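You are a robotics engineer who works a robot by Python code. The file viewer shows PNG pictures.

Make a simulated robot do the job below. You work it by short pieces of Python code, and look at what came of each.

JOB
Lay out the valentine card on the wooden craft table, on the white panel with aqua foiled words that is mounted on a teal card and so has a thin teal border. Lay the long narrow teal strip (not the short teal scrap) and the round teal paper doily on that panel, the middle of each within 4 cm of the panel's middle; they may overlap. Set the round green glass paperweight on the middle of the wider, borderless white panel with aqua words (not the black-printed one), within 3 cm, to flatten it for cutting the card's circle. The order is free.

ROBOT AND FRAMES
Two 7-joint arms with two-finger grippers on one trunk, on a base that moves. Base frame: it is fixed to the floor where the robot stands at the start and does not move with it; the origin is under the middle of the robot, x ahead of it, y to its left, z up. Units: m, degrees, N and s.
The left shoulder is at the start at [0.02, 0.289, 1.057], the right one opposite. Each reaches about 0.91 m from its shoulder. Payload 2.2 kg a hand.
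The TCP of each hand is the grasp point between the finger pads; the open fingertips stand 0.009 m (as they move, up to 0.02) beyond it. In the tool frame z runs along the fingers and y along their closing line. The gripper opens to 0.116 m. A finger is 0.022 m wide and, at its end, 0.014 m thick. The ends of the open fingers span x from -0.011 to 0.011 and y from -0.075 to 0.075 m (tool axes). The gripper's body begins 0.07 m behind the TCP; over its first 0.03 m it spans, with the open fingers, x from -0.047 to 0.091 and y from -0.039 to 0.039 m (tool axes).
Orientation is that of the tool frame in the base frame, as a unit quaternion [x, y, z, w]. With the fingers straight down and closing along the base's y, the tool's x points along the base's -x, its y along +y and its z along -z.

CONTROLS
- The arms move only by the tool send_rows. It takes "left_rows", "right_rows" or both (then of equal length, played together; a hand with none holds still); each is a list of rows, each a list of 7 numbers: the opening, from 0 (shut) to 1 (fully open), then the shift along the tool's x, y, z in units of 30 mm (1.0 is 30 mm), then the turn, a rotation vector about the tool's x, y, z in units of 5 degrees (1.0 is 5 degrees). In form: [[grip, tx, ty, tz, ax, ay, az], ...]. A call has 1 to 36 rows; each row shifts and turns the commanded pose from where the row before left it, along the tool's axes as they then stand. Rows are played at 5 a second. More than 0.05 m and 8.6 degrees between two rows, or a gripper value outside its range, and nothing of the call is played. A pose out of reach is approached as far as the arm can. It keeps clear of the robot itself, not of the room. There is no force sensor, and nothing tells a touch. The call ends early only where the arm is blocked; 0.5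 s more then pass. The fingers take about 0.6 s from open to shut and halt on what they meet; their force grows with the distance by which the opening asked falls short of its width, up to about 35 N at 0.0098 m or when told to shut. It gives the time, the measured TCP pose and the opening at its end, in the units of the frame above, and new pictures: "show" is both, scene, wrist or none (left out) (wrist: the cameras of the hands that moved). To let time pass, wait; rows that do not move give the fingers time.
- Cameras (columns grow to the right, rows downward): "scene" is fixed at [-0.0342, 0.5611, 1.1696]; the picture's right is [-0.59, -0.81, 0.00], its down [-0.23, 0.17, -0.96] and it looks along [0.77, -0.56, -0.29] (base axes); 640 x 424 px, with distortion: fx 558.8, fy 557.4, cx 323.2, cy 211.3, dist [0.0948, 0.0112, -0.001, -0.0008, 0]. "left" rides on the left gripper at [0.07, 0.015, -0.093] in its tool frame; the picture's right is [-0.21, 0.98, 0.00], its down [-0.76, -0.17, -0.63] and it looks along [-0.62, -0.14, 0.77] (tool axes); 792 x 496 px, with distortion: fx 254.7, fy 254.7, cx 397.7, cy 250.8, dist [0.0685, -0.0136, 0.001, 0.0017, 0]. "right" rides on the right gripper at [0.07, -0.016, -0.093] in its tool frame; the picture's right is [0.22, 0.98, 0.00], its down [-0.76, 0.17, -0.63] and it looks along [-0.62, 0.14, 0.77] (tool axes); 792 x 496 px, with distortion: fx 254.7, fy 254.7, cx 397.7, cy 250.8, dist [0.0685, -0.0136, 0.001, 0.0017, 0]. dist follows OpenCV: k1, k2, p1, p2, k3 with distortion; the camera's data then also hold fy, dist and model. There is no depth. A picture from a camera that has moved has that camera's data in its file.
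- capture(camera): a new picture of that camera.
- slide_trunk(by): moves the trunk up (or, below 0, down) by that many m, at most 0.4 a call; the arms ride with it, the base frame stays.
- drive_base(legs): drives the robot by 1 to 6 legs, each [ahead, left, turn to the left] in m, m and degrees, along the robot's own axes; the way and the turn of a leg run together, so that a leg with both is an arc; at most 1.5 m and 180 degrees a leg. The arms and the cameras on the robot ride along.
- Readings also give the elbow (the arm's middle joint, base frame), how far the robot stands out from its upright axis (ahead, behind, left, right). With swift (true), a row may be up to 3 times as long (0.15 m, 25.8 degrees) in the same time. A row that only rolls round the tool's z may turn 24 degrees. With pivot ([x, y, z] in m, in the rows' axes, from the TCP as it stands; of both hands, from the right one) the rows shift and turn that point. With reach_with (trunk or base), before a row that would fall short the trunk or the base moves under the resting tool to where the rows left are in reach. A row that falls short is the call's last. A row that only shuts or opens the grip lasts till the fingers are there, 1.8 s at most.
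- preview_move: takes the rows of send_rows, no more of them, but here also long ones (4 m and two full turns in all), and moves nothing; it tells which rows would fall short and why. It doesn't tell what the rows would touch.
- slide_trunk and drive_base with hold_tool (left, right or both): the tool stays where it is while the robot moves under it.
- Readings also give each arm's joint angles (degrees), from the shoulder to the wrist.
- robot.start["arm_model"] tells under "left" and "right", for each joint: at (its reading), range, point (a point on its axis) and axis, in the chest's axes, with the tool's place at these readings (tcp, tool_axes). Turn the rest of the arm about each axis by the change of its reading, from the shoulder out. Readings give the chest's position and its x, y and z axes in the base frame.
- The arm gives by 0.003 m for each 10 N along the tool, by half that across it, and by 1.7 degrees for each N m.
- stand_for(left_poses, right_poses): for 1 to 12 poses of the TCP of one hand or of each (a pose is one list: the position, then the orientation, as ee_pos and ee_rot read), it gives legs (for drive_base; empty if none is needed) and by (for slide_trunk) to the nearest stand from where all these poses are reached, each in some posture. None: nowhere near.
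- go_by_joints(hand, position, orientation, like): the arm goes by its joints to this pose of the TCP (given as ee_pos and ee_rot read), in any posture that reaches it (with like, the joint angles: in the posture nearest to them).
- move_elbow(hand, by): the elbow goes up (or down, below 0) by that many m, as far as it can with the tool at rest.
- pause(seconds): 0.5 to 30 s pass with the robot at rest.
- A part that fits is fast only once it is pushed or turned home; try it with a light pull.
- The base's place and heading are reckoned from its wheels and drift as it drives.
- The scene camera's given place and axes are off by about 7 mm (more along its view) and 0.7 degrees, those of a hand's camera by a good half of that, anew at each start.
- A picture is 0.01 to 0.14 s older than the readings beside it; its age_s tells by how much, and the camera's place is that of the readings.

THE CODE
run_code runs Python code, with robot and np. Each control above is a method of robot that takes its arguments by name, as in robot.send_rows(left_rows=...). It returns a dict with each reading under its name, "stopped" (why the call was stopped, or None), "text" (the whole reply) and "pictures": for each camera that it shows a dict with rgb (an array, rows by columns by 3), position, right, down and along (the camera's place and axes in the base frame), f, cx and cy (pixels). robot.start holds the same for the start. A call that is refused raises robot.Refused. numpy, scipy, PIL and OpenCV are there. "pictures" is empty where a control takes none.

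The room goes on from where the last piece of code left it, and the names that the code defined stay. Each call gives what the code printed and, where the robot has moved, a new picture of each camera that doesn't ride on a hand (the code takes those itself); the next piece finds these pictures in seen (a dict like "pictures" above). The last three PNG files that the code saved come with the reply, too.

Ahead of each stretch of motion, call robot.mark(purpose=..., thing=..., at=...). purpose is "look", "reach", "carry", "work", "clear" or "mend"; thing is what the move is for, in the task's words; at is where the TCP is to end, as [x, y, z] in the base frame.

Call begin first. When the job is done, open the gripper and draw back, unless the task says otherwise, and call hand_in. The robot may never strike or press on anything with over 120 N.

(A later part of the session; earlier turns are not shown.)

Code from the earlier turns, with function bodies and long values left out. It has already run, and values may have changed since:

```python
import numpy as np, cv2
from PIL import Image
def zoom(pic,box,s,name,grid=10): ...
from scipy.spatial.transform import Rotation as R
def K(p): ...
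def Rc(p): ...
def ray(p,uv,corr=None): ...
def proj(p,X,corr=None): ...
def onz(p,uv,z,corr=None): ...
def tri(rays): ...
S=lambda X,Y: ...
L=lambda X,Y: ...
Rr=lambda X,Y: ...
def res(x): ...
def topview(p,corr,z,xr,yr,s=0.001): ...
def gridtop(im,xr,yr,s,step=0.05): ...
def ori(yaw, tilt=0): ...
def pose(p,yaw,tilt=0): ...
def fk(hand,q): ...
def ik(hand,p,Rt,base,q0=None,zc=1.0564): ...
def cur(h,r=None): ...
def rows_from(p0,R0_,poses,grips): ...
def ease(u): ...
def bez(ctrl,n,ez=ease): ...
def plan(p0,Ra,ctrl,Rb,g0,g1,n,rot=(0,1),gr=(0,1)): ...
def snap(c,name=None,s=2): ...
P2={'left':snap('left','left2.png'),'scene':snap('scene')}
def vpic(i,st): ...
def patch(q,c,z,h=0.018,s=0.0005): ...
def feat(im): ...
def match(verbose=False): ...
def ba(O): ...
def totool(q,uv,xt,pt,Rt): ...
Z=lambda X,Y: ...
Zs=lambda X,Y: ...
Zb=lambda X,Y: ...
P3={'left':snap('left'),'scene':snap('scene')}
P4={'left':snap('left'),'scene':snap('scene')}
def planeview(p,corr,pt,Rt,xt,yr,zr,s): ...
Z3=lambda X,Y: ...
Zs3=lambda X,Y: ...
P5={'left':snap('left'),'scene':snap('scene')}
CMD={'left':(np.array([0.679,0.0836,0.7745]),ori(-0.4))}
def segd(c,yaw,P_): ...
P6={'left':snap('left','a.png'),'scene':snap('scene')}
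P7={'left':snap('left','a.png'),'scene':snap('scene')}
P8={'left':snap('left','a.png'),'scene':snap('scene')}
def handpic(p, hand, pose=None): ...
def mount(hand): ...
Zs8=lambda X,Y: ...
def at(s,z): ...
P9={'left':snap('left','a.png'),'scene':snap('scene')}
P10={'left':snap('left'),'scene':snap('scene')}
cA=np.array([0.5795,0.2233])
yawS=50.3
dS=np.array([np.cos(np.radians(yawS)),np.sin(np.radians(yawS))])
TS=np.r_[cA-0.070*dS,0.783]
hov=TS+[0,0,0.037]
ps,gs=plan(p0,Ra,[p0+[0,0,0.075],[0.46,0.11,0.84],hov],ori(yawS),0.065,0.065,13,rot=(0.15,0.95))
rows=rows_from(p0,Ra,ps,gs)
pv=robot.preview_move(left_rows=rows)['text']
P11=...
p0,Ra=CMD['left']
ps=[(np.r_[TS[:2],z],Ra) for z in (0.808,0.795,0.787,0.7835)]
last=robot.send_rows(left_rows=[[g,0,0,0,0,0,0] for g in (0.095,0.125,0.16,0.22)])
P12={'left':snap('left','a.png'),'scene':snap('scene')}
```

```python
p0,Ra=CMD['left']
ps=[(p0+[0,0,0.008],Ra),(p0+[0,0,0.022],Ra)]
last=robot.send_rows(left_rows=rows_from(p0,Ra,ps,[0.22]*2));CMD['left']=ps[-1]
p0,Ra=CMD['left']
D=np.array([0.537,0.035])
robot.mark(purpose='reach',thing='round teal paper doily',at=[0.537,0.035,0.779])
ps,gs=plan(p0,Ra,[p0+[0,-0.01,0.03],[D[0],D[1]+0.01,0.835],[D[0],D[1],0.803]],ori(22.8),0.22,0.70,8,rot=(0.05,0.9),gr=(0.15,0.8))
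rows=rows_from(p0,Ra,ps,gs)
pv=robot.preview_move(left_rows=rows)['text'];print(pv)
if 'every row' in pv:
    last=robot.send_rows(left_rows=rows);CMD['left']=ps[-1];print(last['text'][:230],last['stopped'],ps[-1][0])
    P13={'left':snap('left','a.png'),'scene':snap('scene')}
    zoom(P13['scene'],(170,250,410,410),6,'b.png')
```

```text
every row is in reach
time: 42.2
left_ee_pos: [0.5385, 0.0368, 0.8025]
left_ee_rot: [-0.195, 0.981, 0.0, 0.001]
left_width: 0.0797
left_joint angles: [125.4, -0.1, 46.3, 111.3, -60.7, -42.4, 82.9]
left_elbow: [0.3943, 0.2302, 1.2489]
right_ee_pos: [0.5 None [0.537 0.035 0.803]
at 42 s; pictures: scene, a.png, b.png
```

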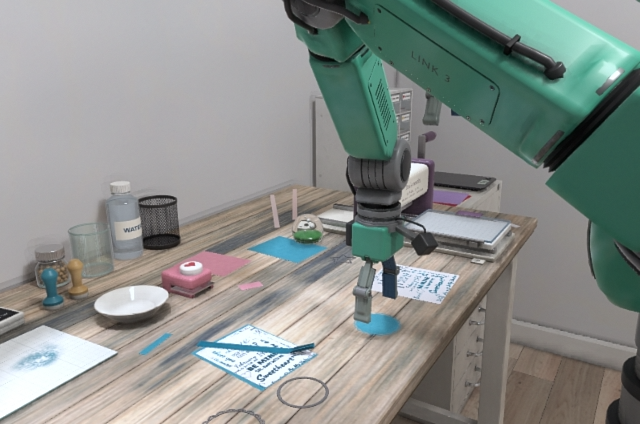

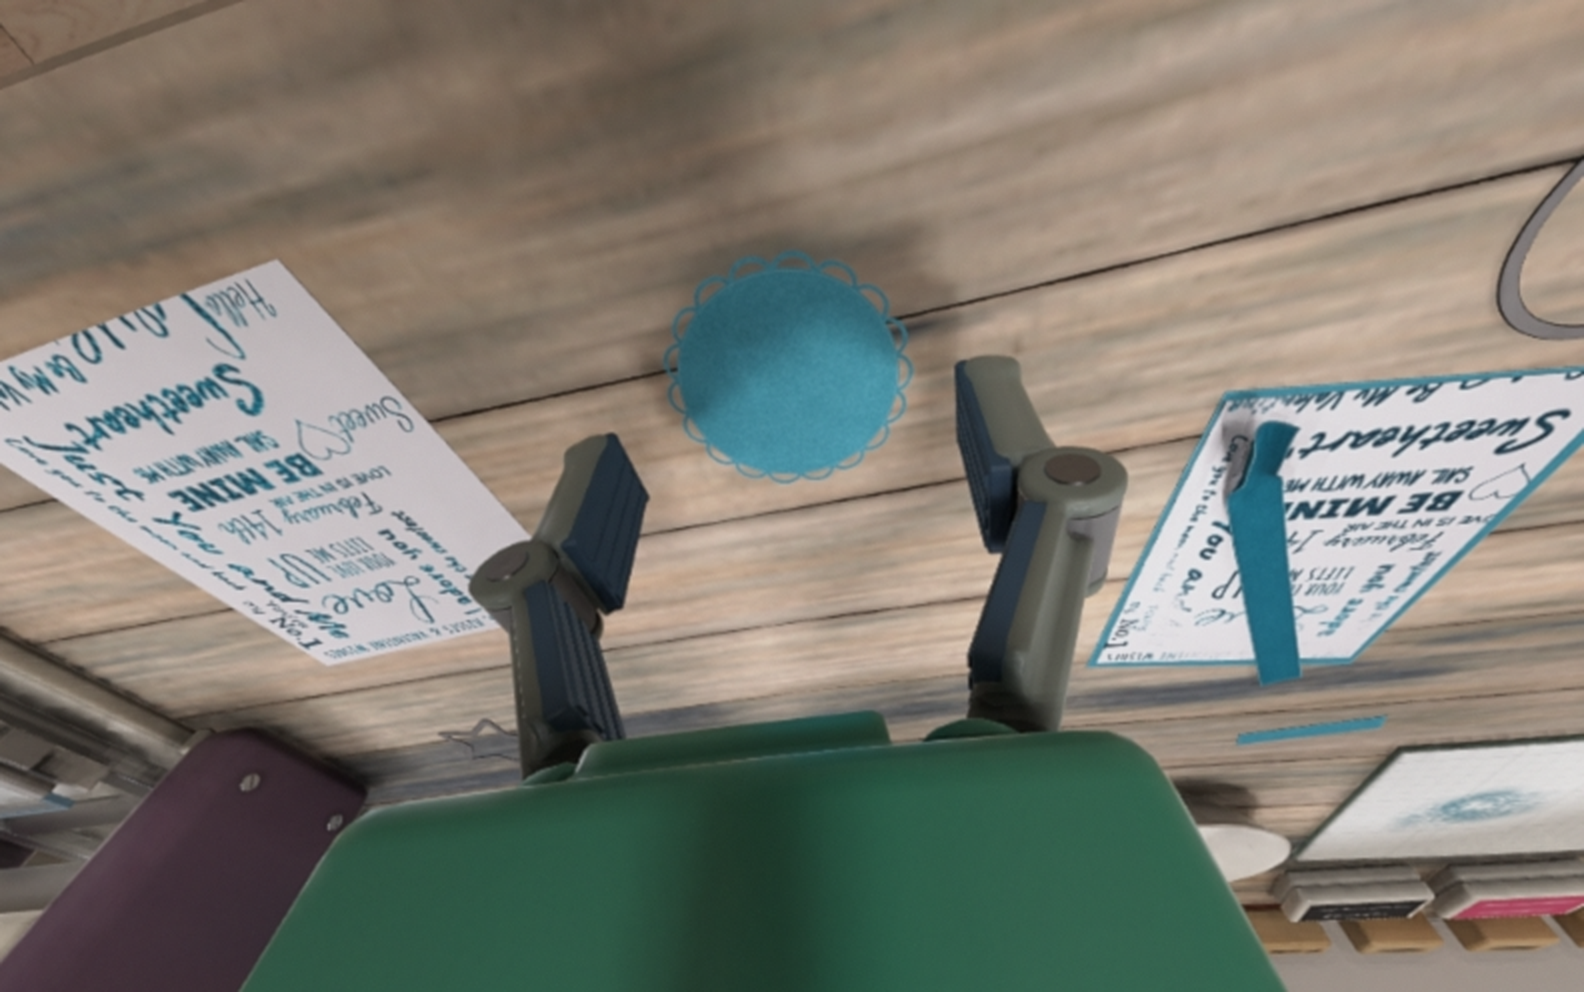

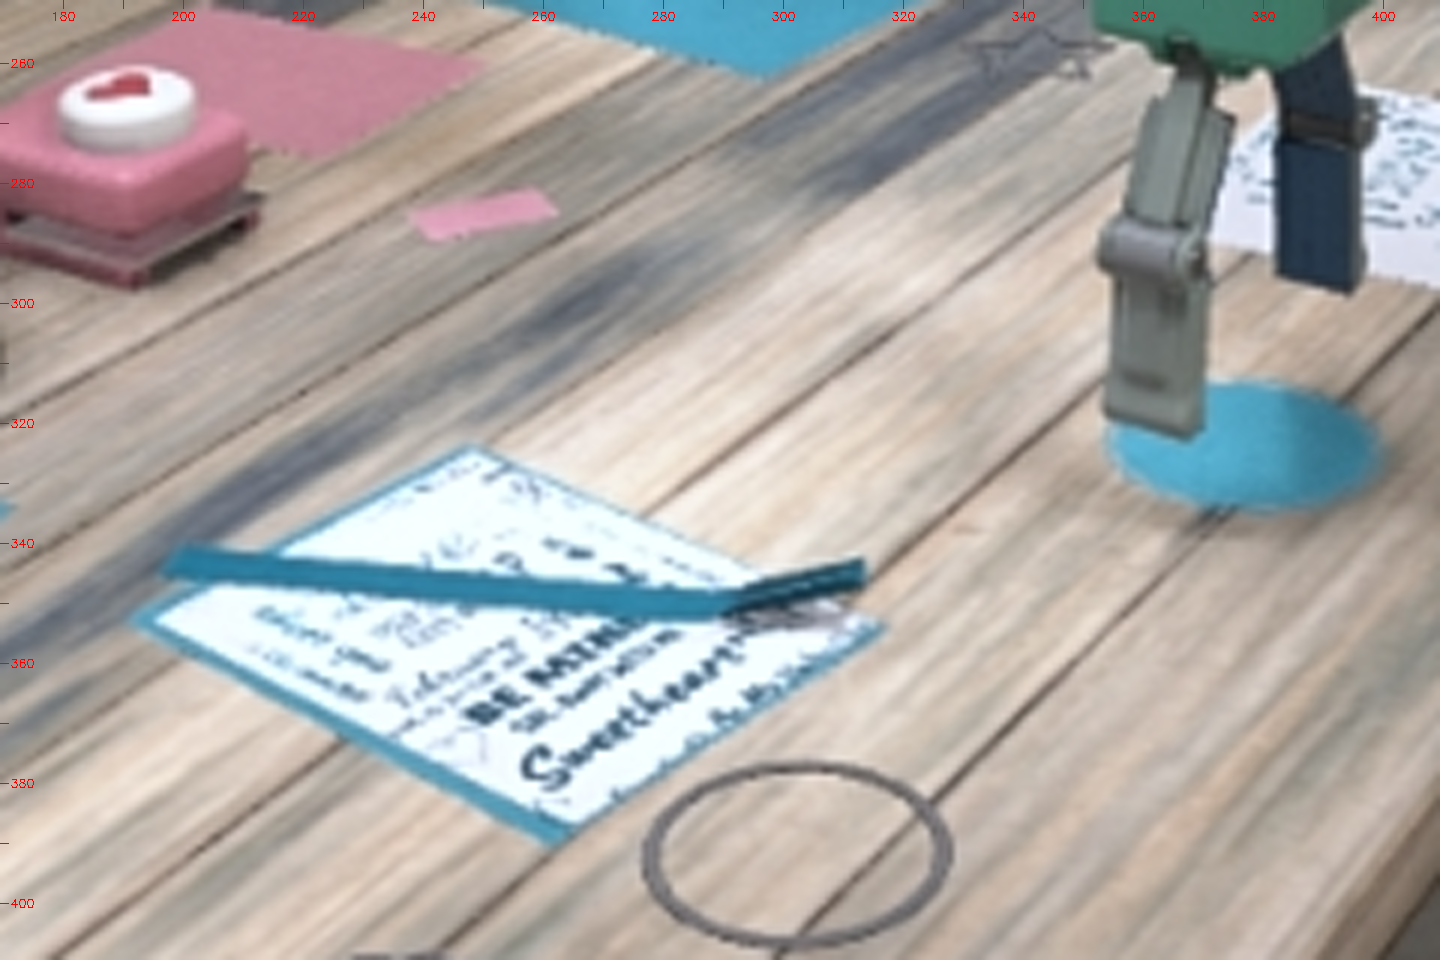

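```python
# fixed nominal mount + fitted correction
def camfrom(p,hand,pose,cc):
    pt,Rt=pose
    if hand=='left': o=np.array([0.07,0.015,-0.093])
    else: o=np.array([0.07,-0.016,-0.093])
    M=mount(hand)[1]
    o=o+M@cc[:3];M=M@R.from_rotvec(cc[3:]).as_matrix()
    q=dict(p);q['position']=pt+Rt.apply(o);q['right'],q['down'],q['along']=(Rt.as_matrix()@M).T
    return q
# mean mount from all left pictures
ms=[];os_=[]
for Pk in (P2,P3,P4,P5,P6,P7,P8,P9,P10,P11,P12,P13):
    p=Pk['left'];pt,Rt=p['tcp']['left'];ms.append(R.from_matrix(Rt.inv().as_matrix()@Rc(p)));os_.append(Rt.inv().apply(p['position']-pt))
print(np.mean(os_,0),np.std(os_,0))
ML=R.concatenate(ms).mean().as_matrix();print(ML)
_m=mount
def mount(h): return (np.array([0.07,0.015,-0.093]),ML) if h=='left' else _m(h)
ccL=np.r_[0.0015,0.0006,0.0004,np.radians([-0.25,-0.44,0.23])]
I=(np.zeros(3),R.identity())
qt=camfrom(P13['left'],'left',I,ccL)
def tl(uv,xt=None,zt=None):
    o,d=ray(qt,uv)
    return o+d*((xt-o[0])/d[0] if xt is not None else (zt-o[2])/d[2])
h2=lambda X,Y:(X/2-.25,Y/2-.25)
zoom(P13['left'],(270,110,530,320),5.5,'a.png')
for nm,uv,xt in [('R near',h2(616,435),.0105),('R far',h2(649,496),-.0105),('L near',h2(955,365),.0105),('L far',h2(957,430),-.0105)]: print(nm,tl(uv,xt).round(4))
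pose13=cur('left')
q=camfrom(P13['left'],'left',pose13,ccL)
xr=(0.46,0.68);yr=(-0.04,0.32)
Image.fromarray(gridtop(topview(q,None,0.760,xr,yr,0.00025),xr,yr,0.00025,0.02)).save('b.png')
```

```text
[ 0.06974419  0.01554401 -0.09407011] [0.00067804 0.00065596 0.00064088]
[[-2.14903614e-01 -7.56398548e-01 -6.17800675e-01]
 [ 9.76635252e-01 -1.66349310e-01 -1.36056940e-01]
 [ 1.42556011e-04 -6.32605046e-01  7.74474555e-01]]
R near [ 0.0105 -0.0449  0.0197]
R far [-0.0105 -0.0451  0.0201]
L near [0.0105 0.0405 0.0199]
L far [-0.0105  0.0415  0.0244]
at 42 s; pictures: a.png, b.png
```

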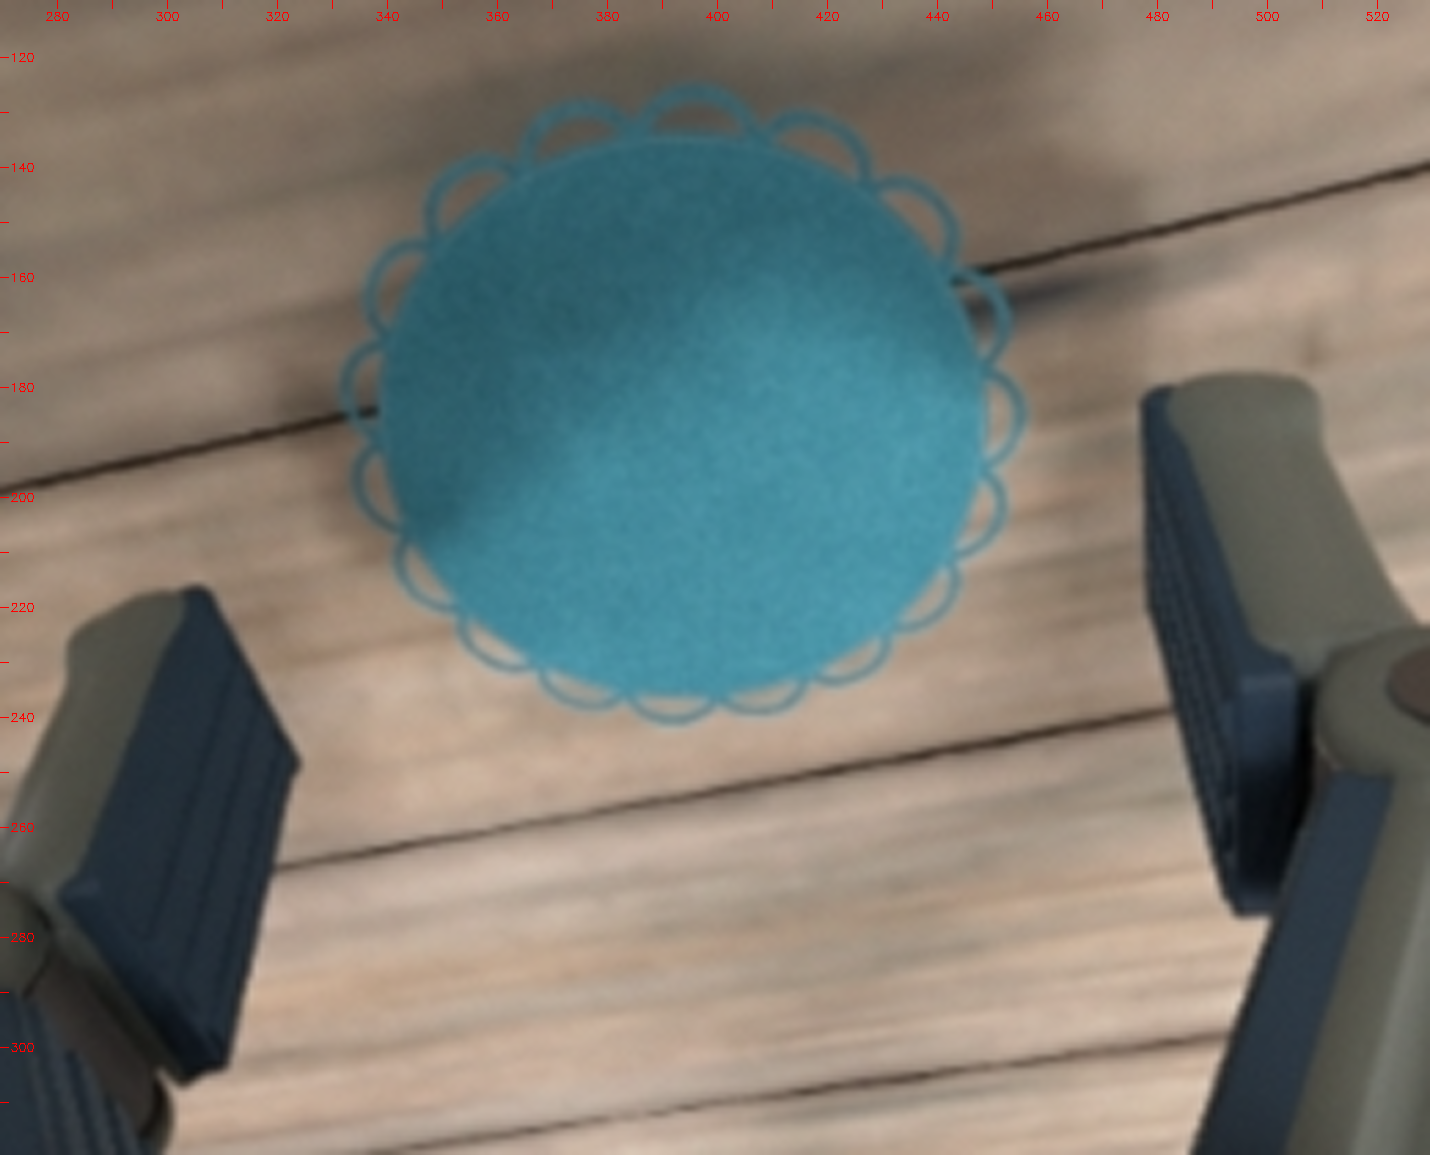

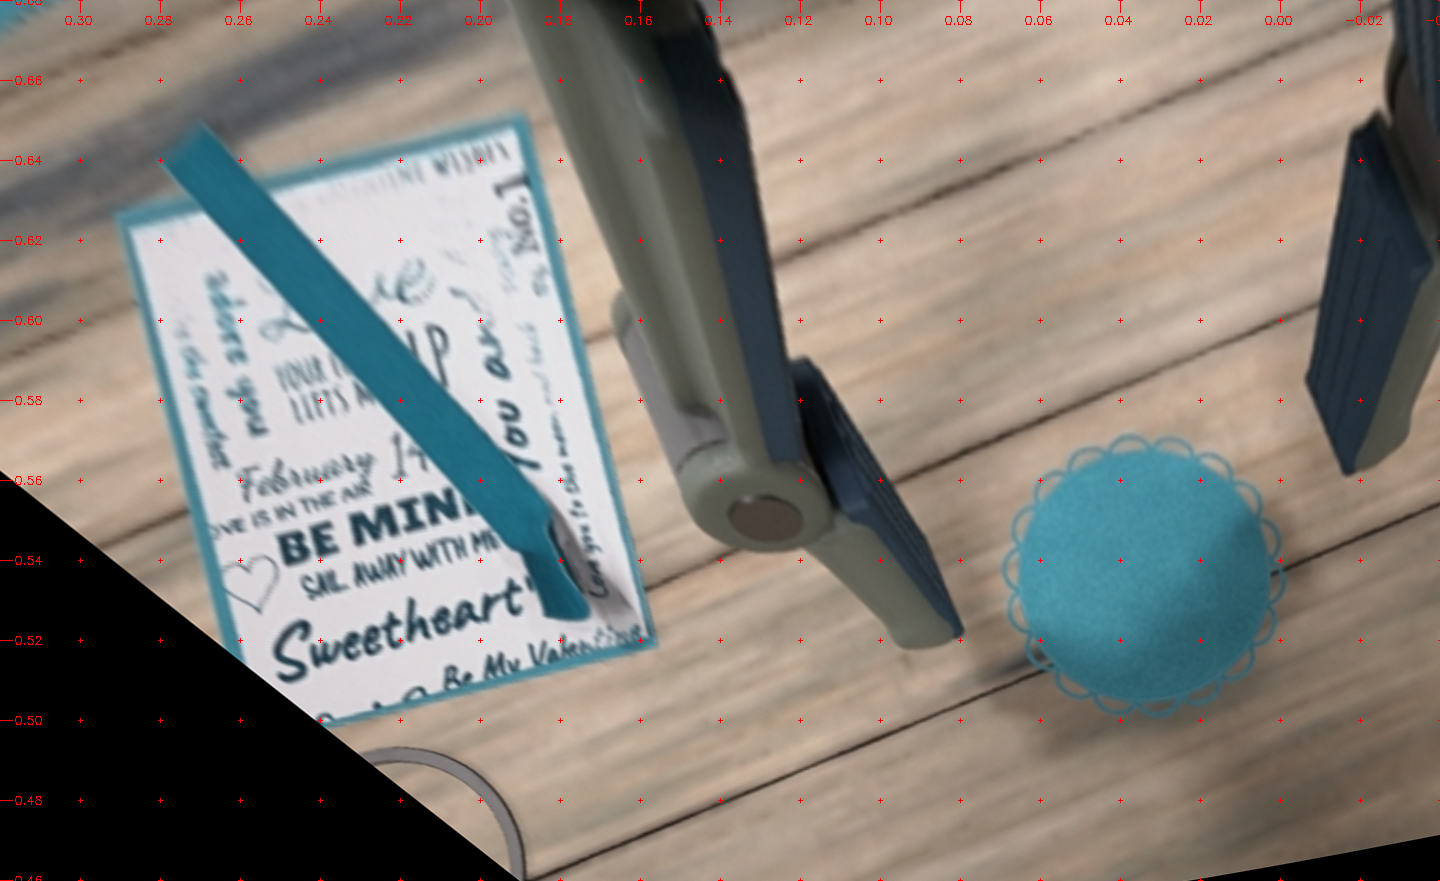

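```python
p0,Ra=CMD['left']
GD=np.array([p0[0]-0.0018,p0[1]-0.0003,0.7772])
ps=[(np.r_[GD[:2],z],Ra) for z in (0.793,0.784,0.7795,GD[2],GD[2],GD[2],GD[2])]
gs=[0.67,0.67,0.67,0.67,0.62,0.58,0.545]
last=robot.send_rows(left_rows=rows_from(p0,Ra,ps,gs));CMD['left']=ps[-1];print(last['text'][:230],last['stopped'],ps[-1][0])
P14={'left':snap('left'),'scene':snap('scene')}
zoom(P14['left'],(270,110,530,320),5.5,'a.png')
zoom(P14['scene'],(330,280,430,355),12,'b.png')
```

```text
time: 44.7
left_ee_pos: [0.5349, 0.0351, 0.7786]
left_ee_rot: [-0.195, 0.981, 0.0, 0.0]
left_width: 0.0629
left_joint angles: [123.3, -1.9, 44.2, 111.0, -63.1, -39.8, 85.0]
left_elbow: [0.4054, 0.2244, 1.2381]
right_ee_pos: [0.595 None [0.5352 0.0347 0.7772]
at 45 s; pictures: scene, a.png, b.png
```

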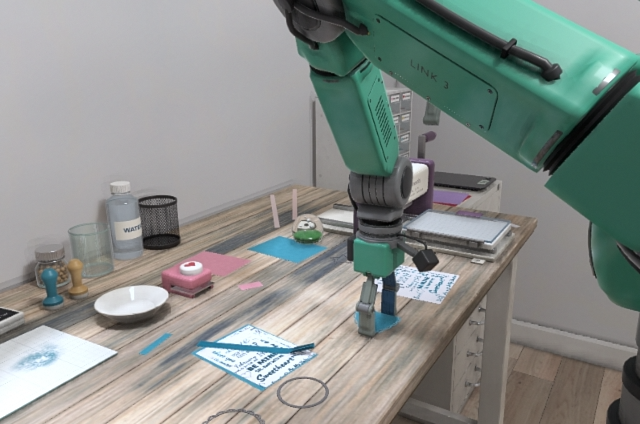

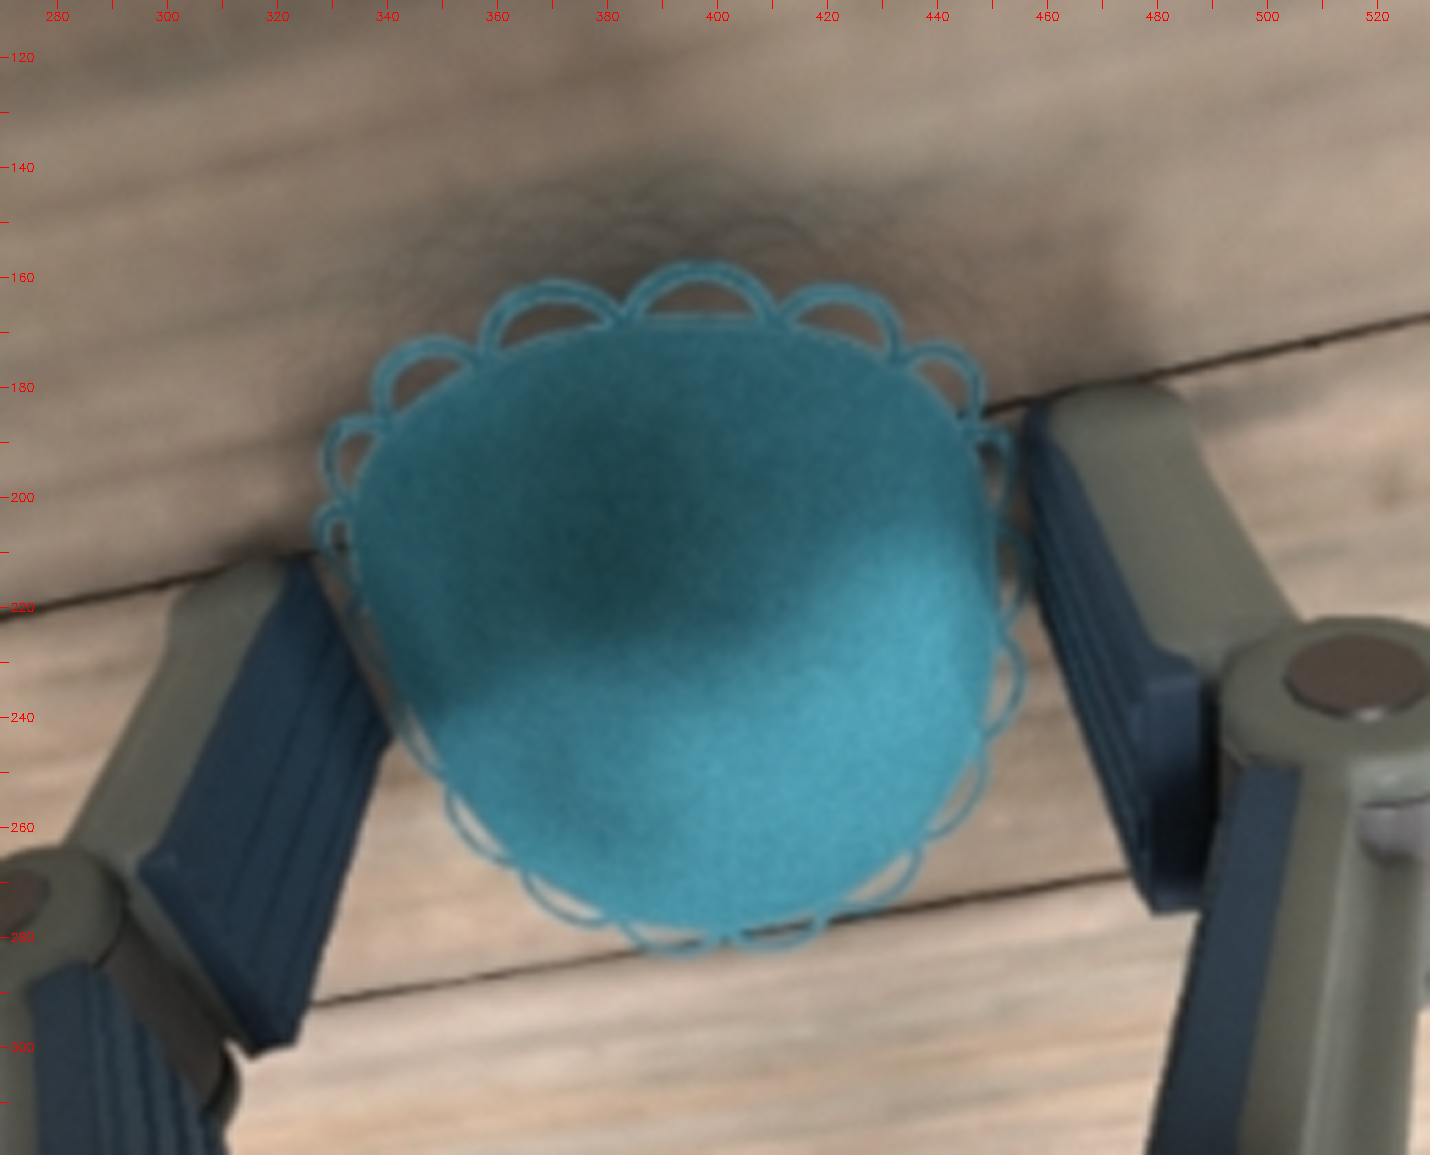

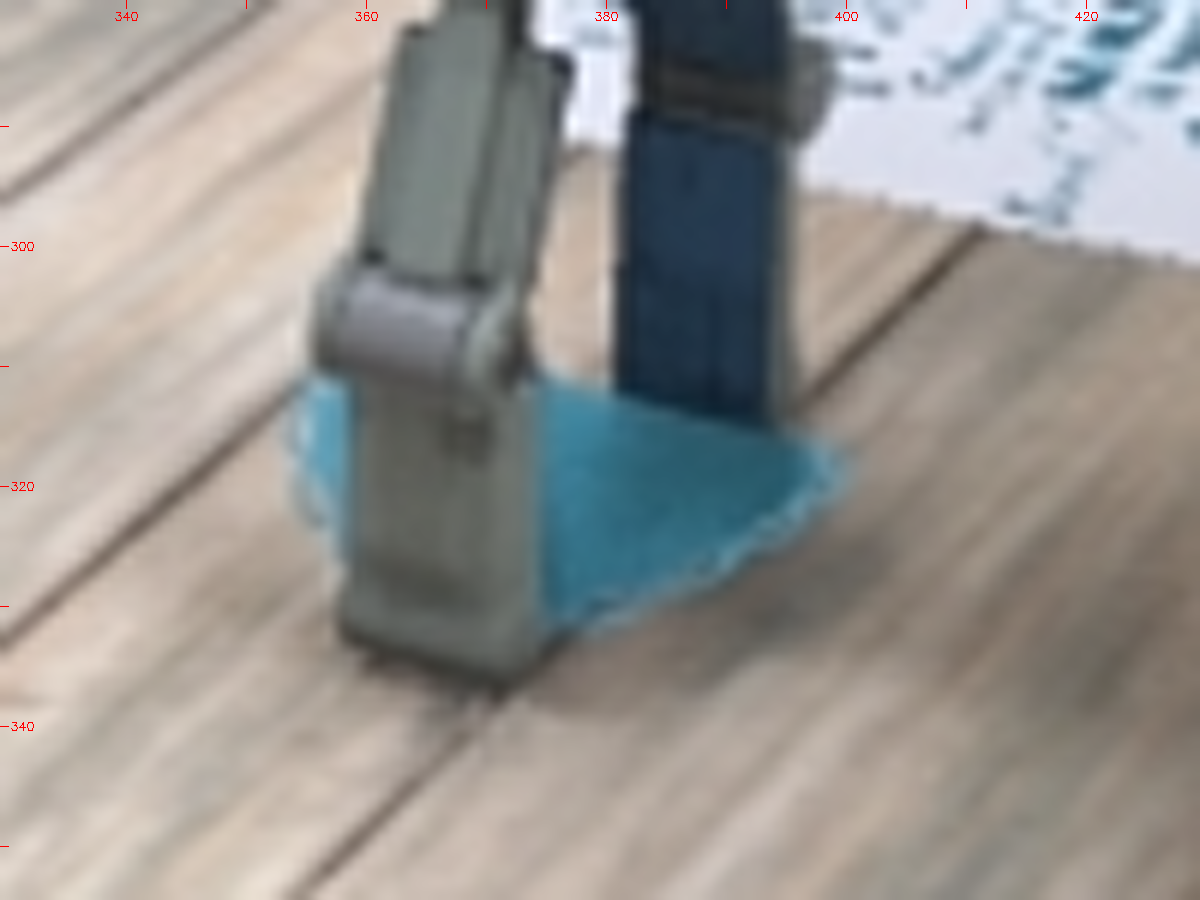

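```python
p0,Ra=CMD['left']
robot.mark(purpose='carry',thing='round teal paper doily',at=[0.573,0.224,0.784])
ps=[(p0+[0,0,dz],Ra) for dz in (0.003,0.009,0.019,0.03)]
last=robot.send_rows(left_rows=rows_from(p0,Ra,ps,[0.545]*4));CMD['left']=ps[-1];print(last['text'][:230],last['stopped'],ps[-1][0])
P15={'left':snap('left','a.png'),'scene':snap('scene')}
zoom(P15['scene'],(330,270,430,345),12,'b.png')
```

```text
time: 46.0
left_ee_pos: [0.5364, 0.0364, 0.8071]
left_ee_rot: [-0.195, 0.981, 0.0, 0.0]
left_width: 0.0621
left_joint angles: [125.7, 0.3, 46.8, 112.0, -60.9, -42.9, 83.4]
left_elbow: [0.389, 0.2334, 1.2514]
right_ee_pos: [0.5954, None [0.5352 0.0347 0.8072]
at 46 s; pictures: scene, a.png, b.png
```

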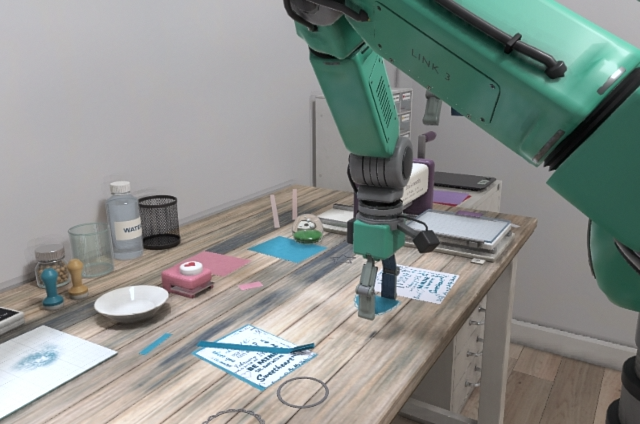

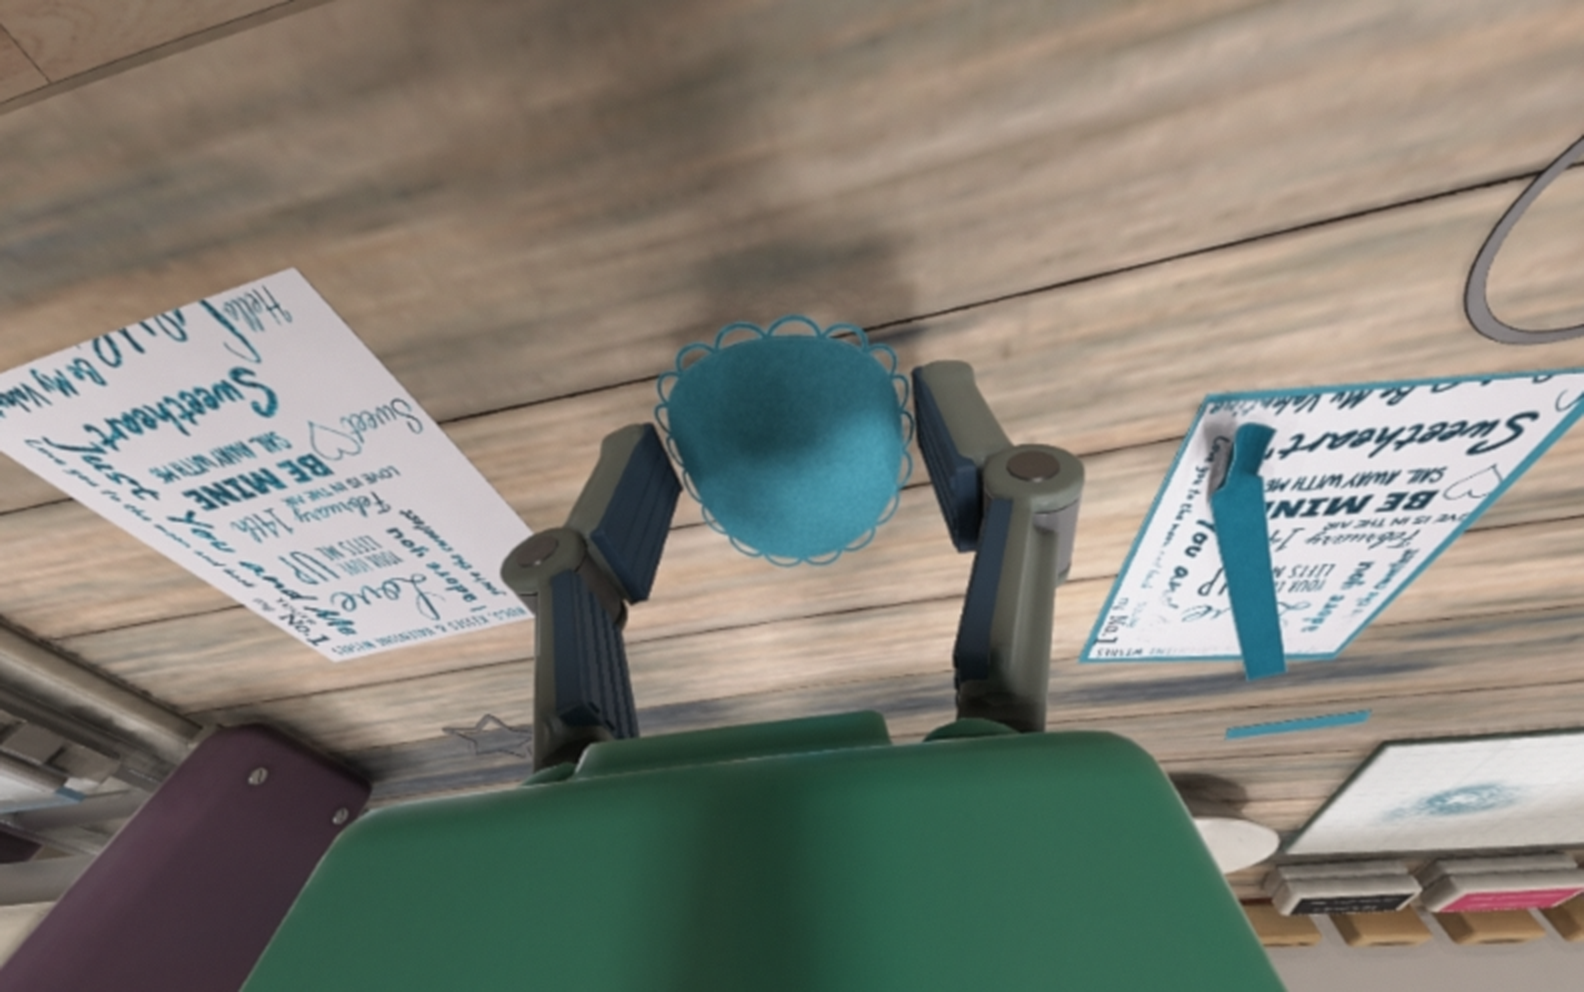

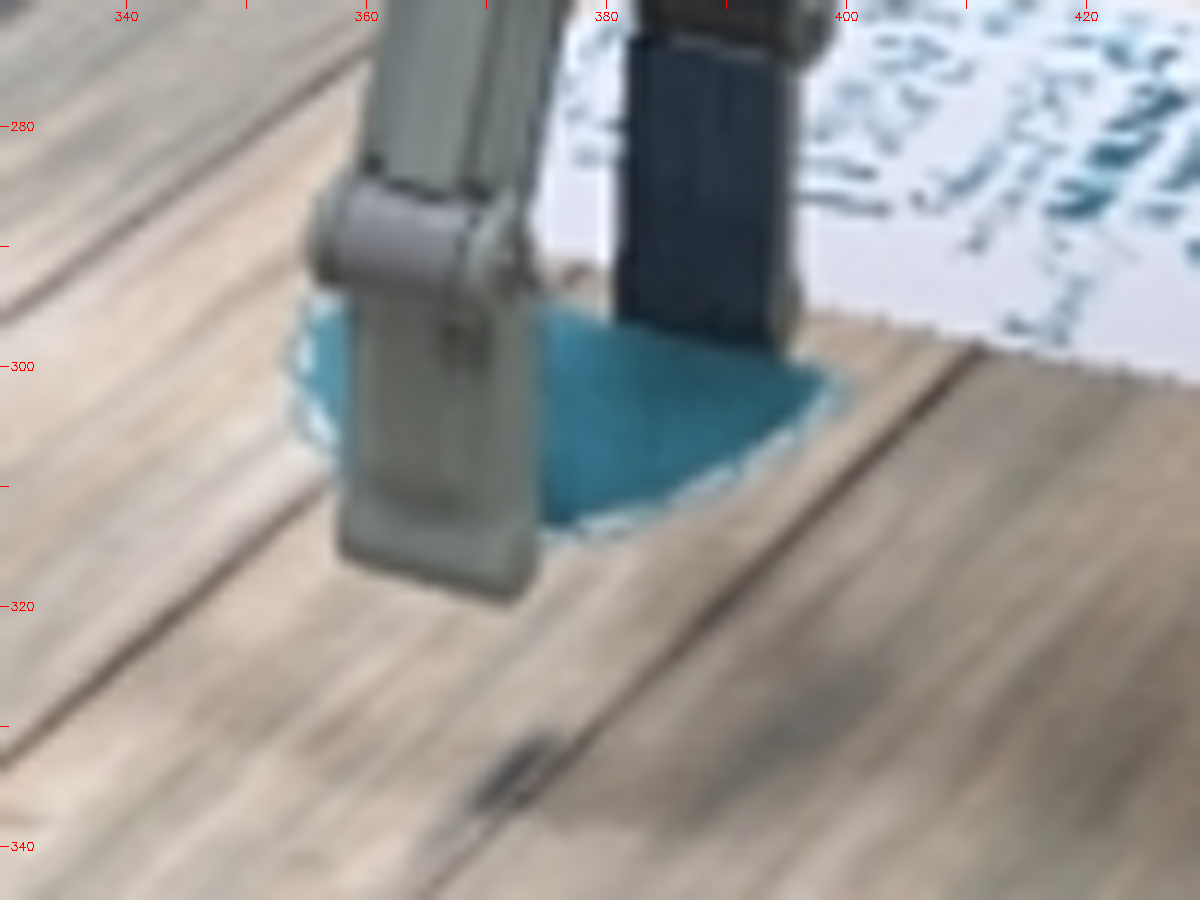

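```python
p0,Ra=CMD['left']
TD=np.array([0.5735,0.2235,0.7828])
robot.mark(purpose='carry',thing='round teal paper doily',at=list(map(float,TD)))
ps,gs=plan(p0,Ra,[p0+[0.005,0.03,0.025],[TD[0],TD[1],0.845],TD+[0,0,0.008]],ori(36),0.545,0.545,12,rot=(0.05,0.8))
ps+=[(TD+[0,0,0.003],ps[-1][1]),(TD,ps[-1][1])];gs+=[0.545]*2
rows=rows_from(p0,Ra,ps,gs)
print(np.round([p for p,_ in ps],3))
pv=robot.preview_move(left_rows=rows)['text'];print(pv)
if 'every row' in pv:
    last=robot.send_rows(left_rows=rows);CMD['left']=ps[-1];print(last['text'][:230],last['stopped'],ps[-1][0])
    P16={'left':snap('left','a.png'),'scene':snap('scene')}
    zoom(P16['scene'],(170,270,350,400),7,'b.png')
```

```text
[[0.537 0.044 0.813]
 [0.539 0.057 0.818]
 [0.543 0.074 0.822]
 [0.547 0.093 0.826]
 [0.551 0.114 0.828]
 [0.555 0.136 0.829]
 [0.56  0.157 0.828]
 [0.564 0.178 0.825]
 [0.568 0.197 0.82 ]
 [0.571 0.212 0.812]
 [0.573 0.221 0.801]
 [0.574 0.224 0.791]
 [0.574 0.224 0.786]
 [0.574 0.224 0.783]]
every row is in reach
time: 49.9
left_ee_pos: [0.5748, 0.2255, 0.7815]
left_ee_rot: [-0.308, 0.952, 0.0, 0.001]
left_width: 0.0621
left_joint angles: [121.3, 18.2, 35.1, 103.1, -61.6, -45.3, 70.5]
left_elbow: [0.3491, 0.3439, 1.2184]
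right_ee_pos: [0.5 None [0.5735 0.2235 0.7828]
at 50 s; pictures: scene, a.png, b.png
```

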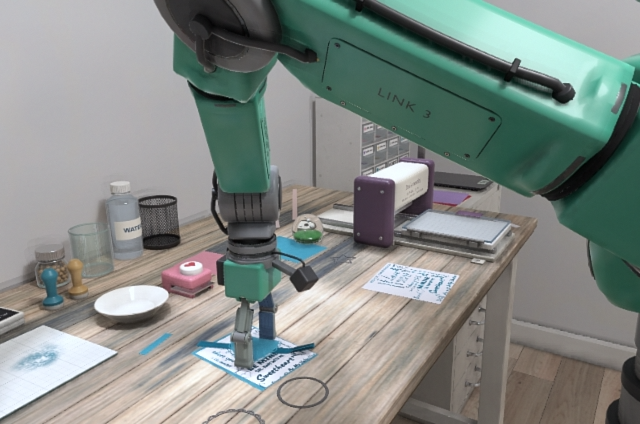

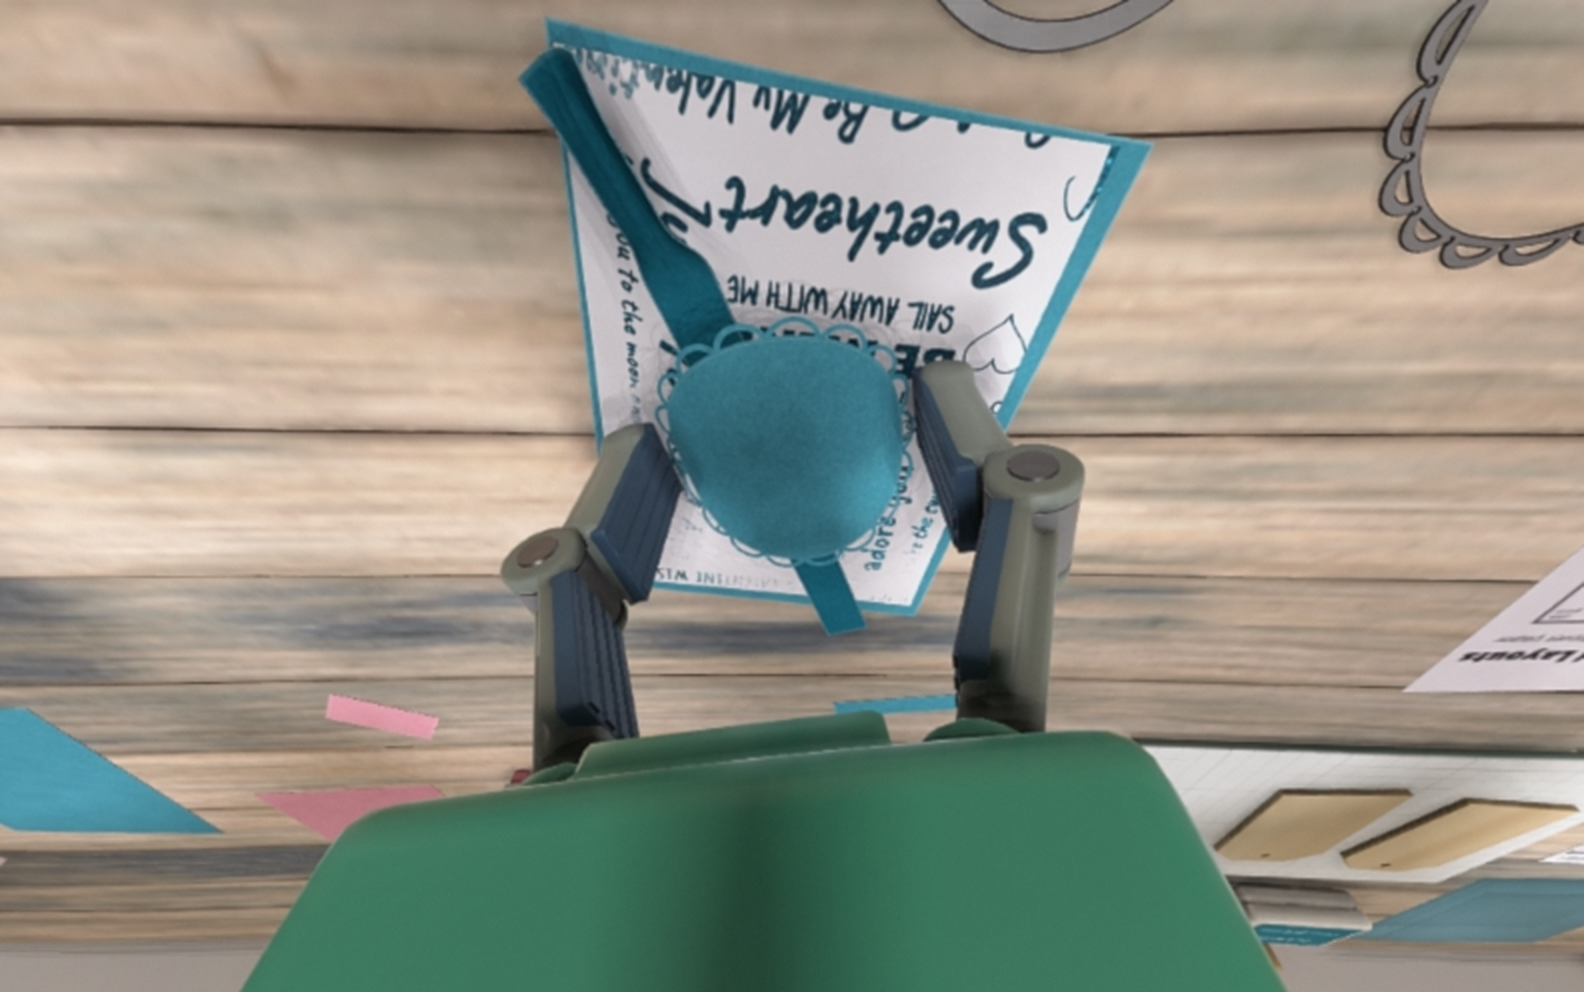

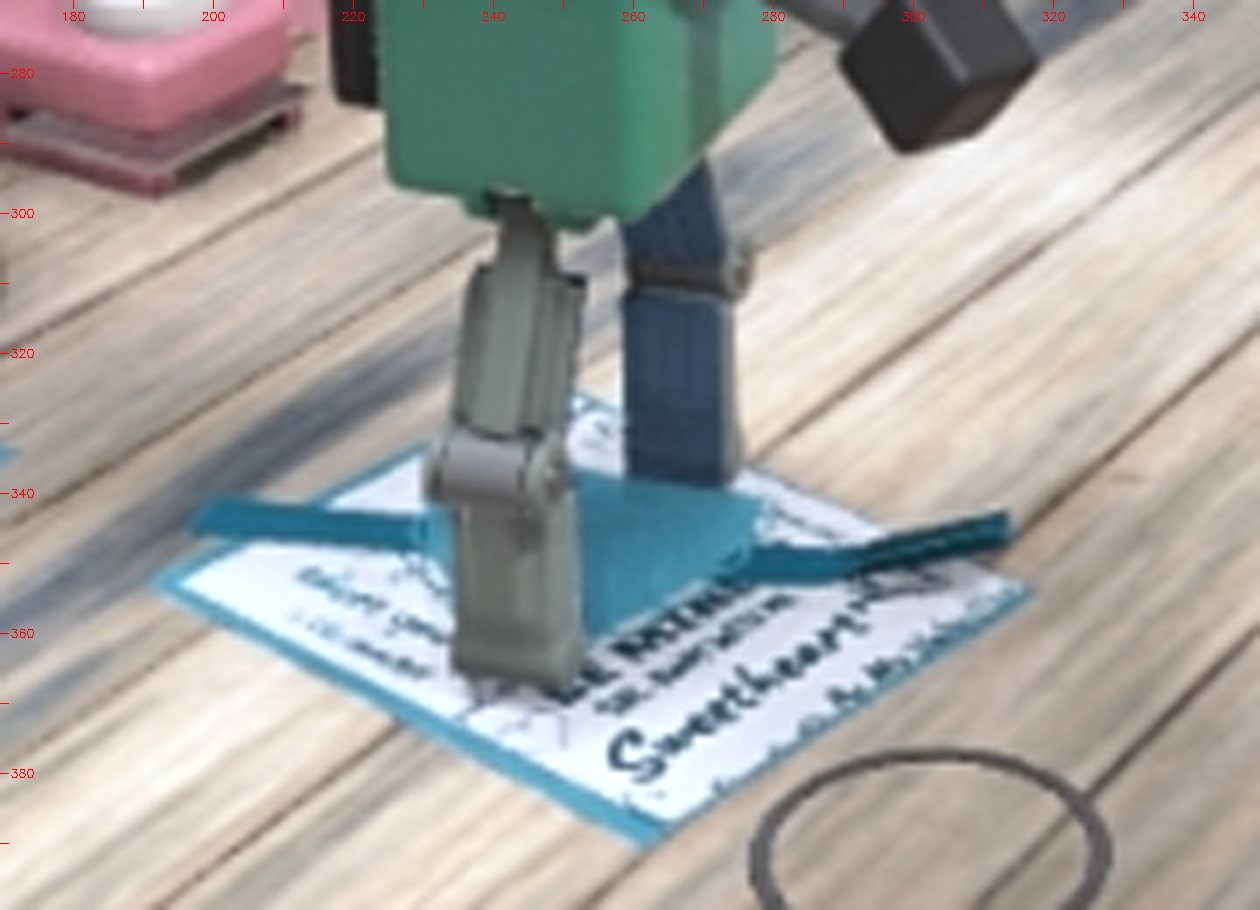

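```python
p0,Ra=CMD['left']
robot.mark(purpose='clear',thing='round teal paper doily',at=[float(p0[0]),float(p0[1]),0.815])
ps=[(p0,Ra)]*4+[(p0+[0,0,dz],Ra) for dz in (0.004,0.015,0.032)]
gs=[0.58,0.62,0.67,0.72,0.72,0.72,0.72]
last=robot.send_rows(left_rows=rows_from(p0,Ra,ps,gs));CMD['left']=ps[-1];print(last['text'][:230],last['stopped'],ps[-1][0])
P17={'left':snap('left','a.png'),'scene':snap('scene')}
zoom(P17['scene'],(170,270,350,400),7,'b.png')
q=camfrom(P17['left'],'left',cur('left'),ccL)
xr=(0.47,0.68);yr=(0.12,0.33)
Image.fromarray(gridtop(topview(q,None,0.761,xr,yr,0.00025),xr,yr,0.00025,0.02)).save('c.png')
```

```text
time: 51.9
left_ee_pos: [0.5735, 0.2269, 0.8135]
left_ee_rot: [-0.308, 0.952, -0.001, 0.0]
left_width: 0.0816
left_joint angles: [124.2, 19.9, 36.9, 103.7, -59.6, -48.9, 69.1]
left_elbow: [0.3369, 0.3487, 1.231]
right_ee_pos: [0.5 None [0.5735 0.2235 0.8148]
at 52 s; pictures: scene, a.png, b.png, c.png
```

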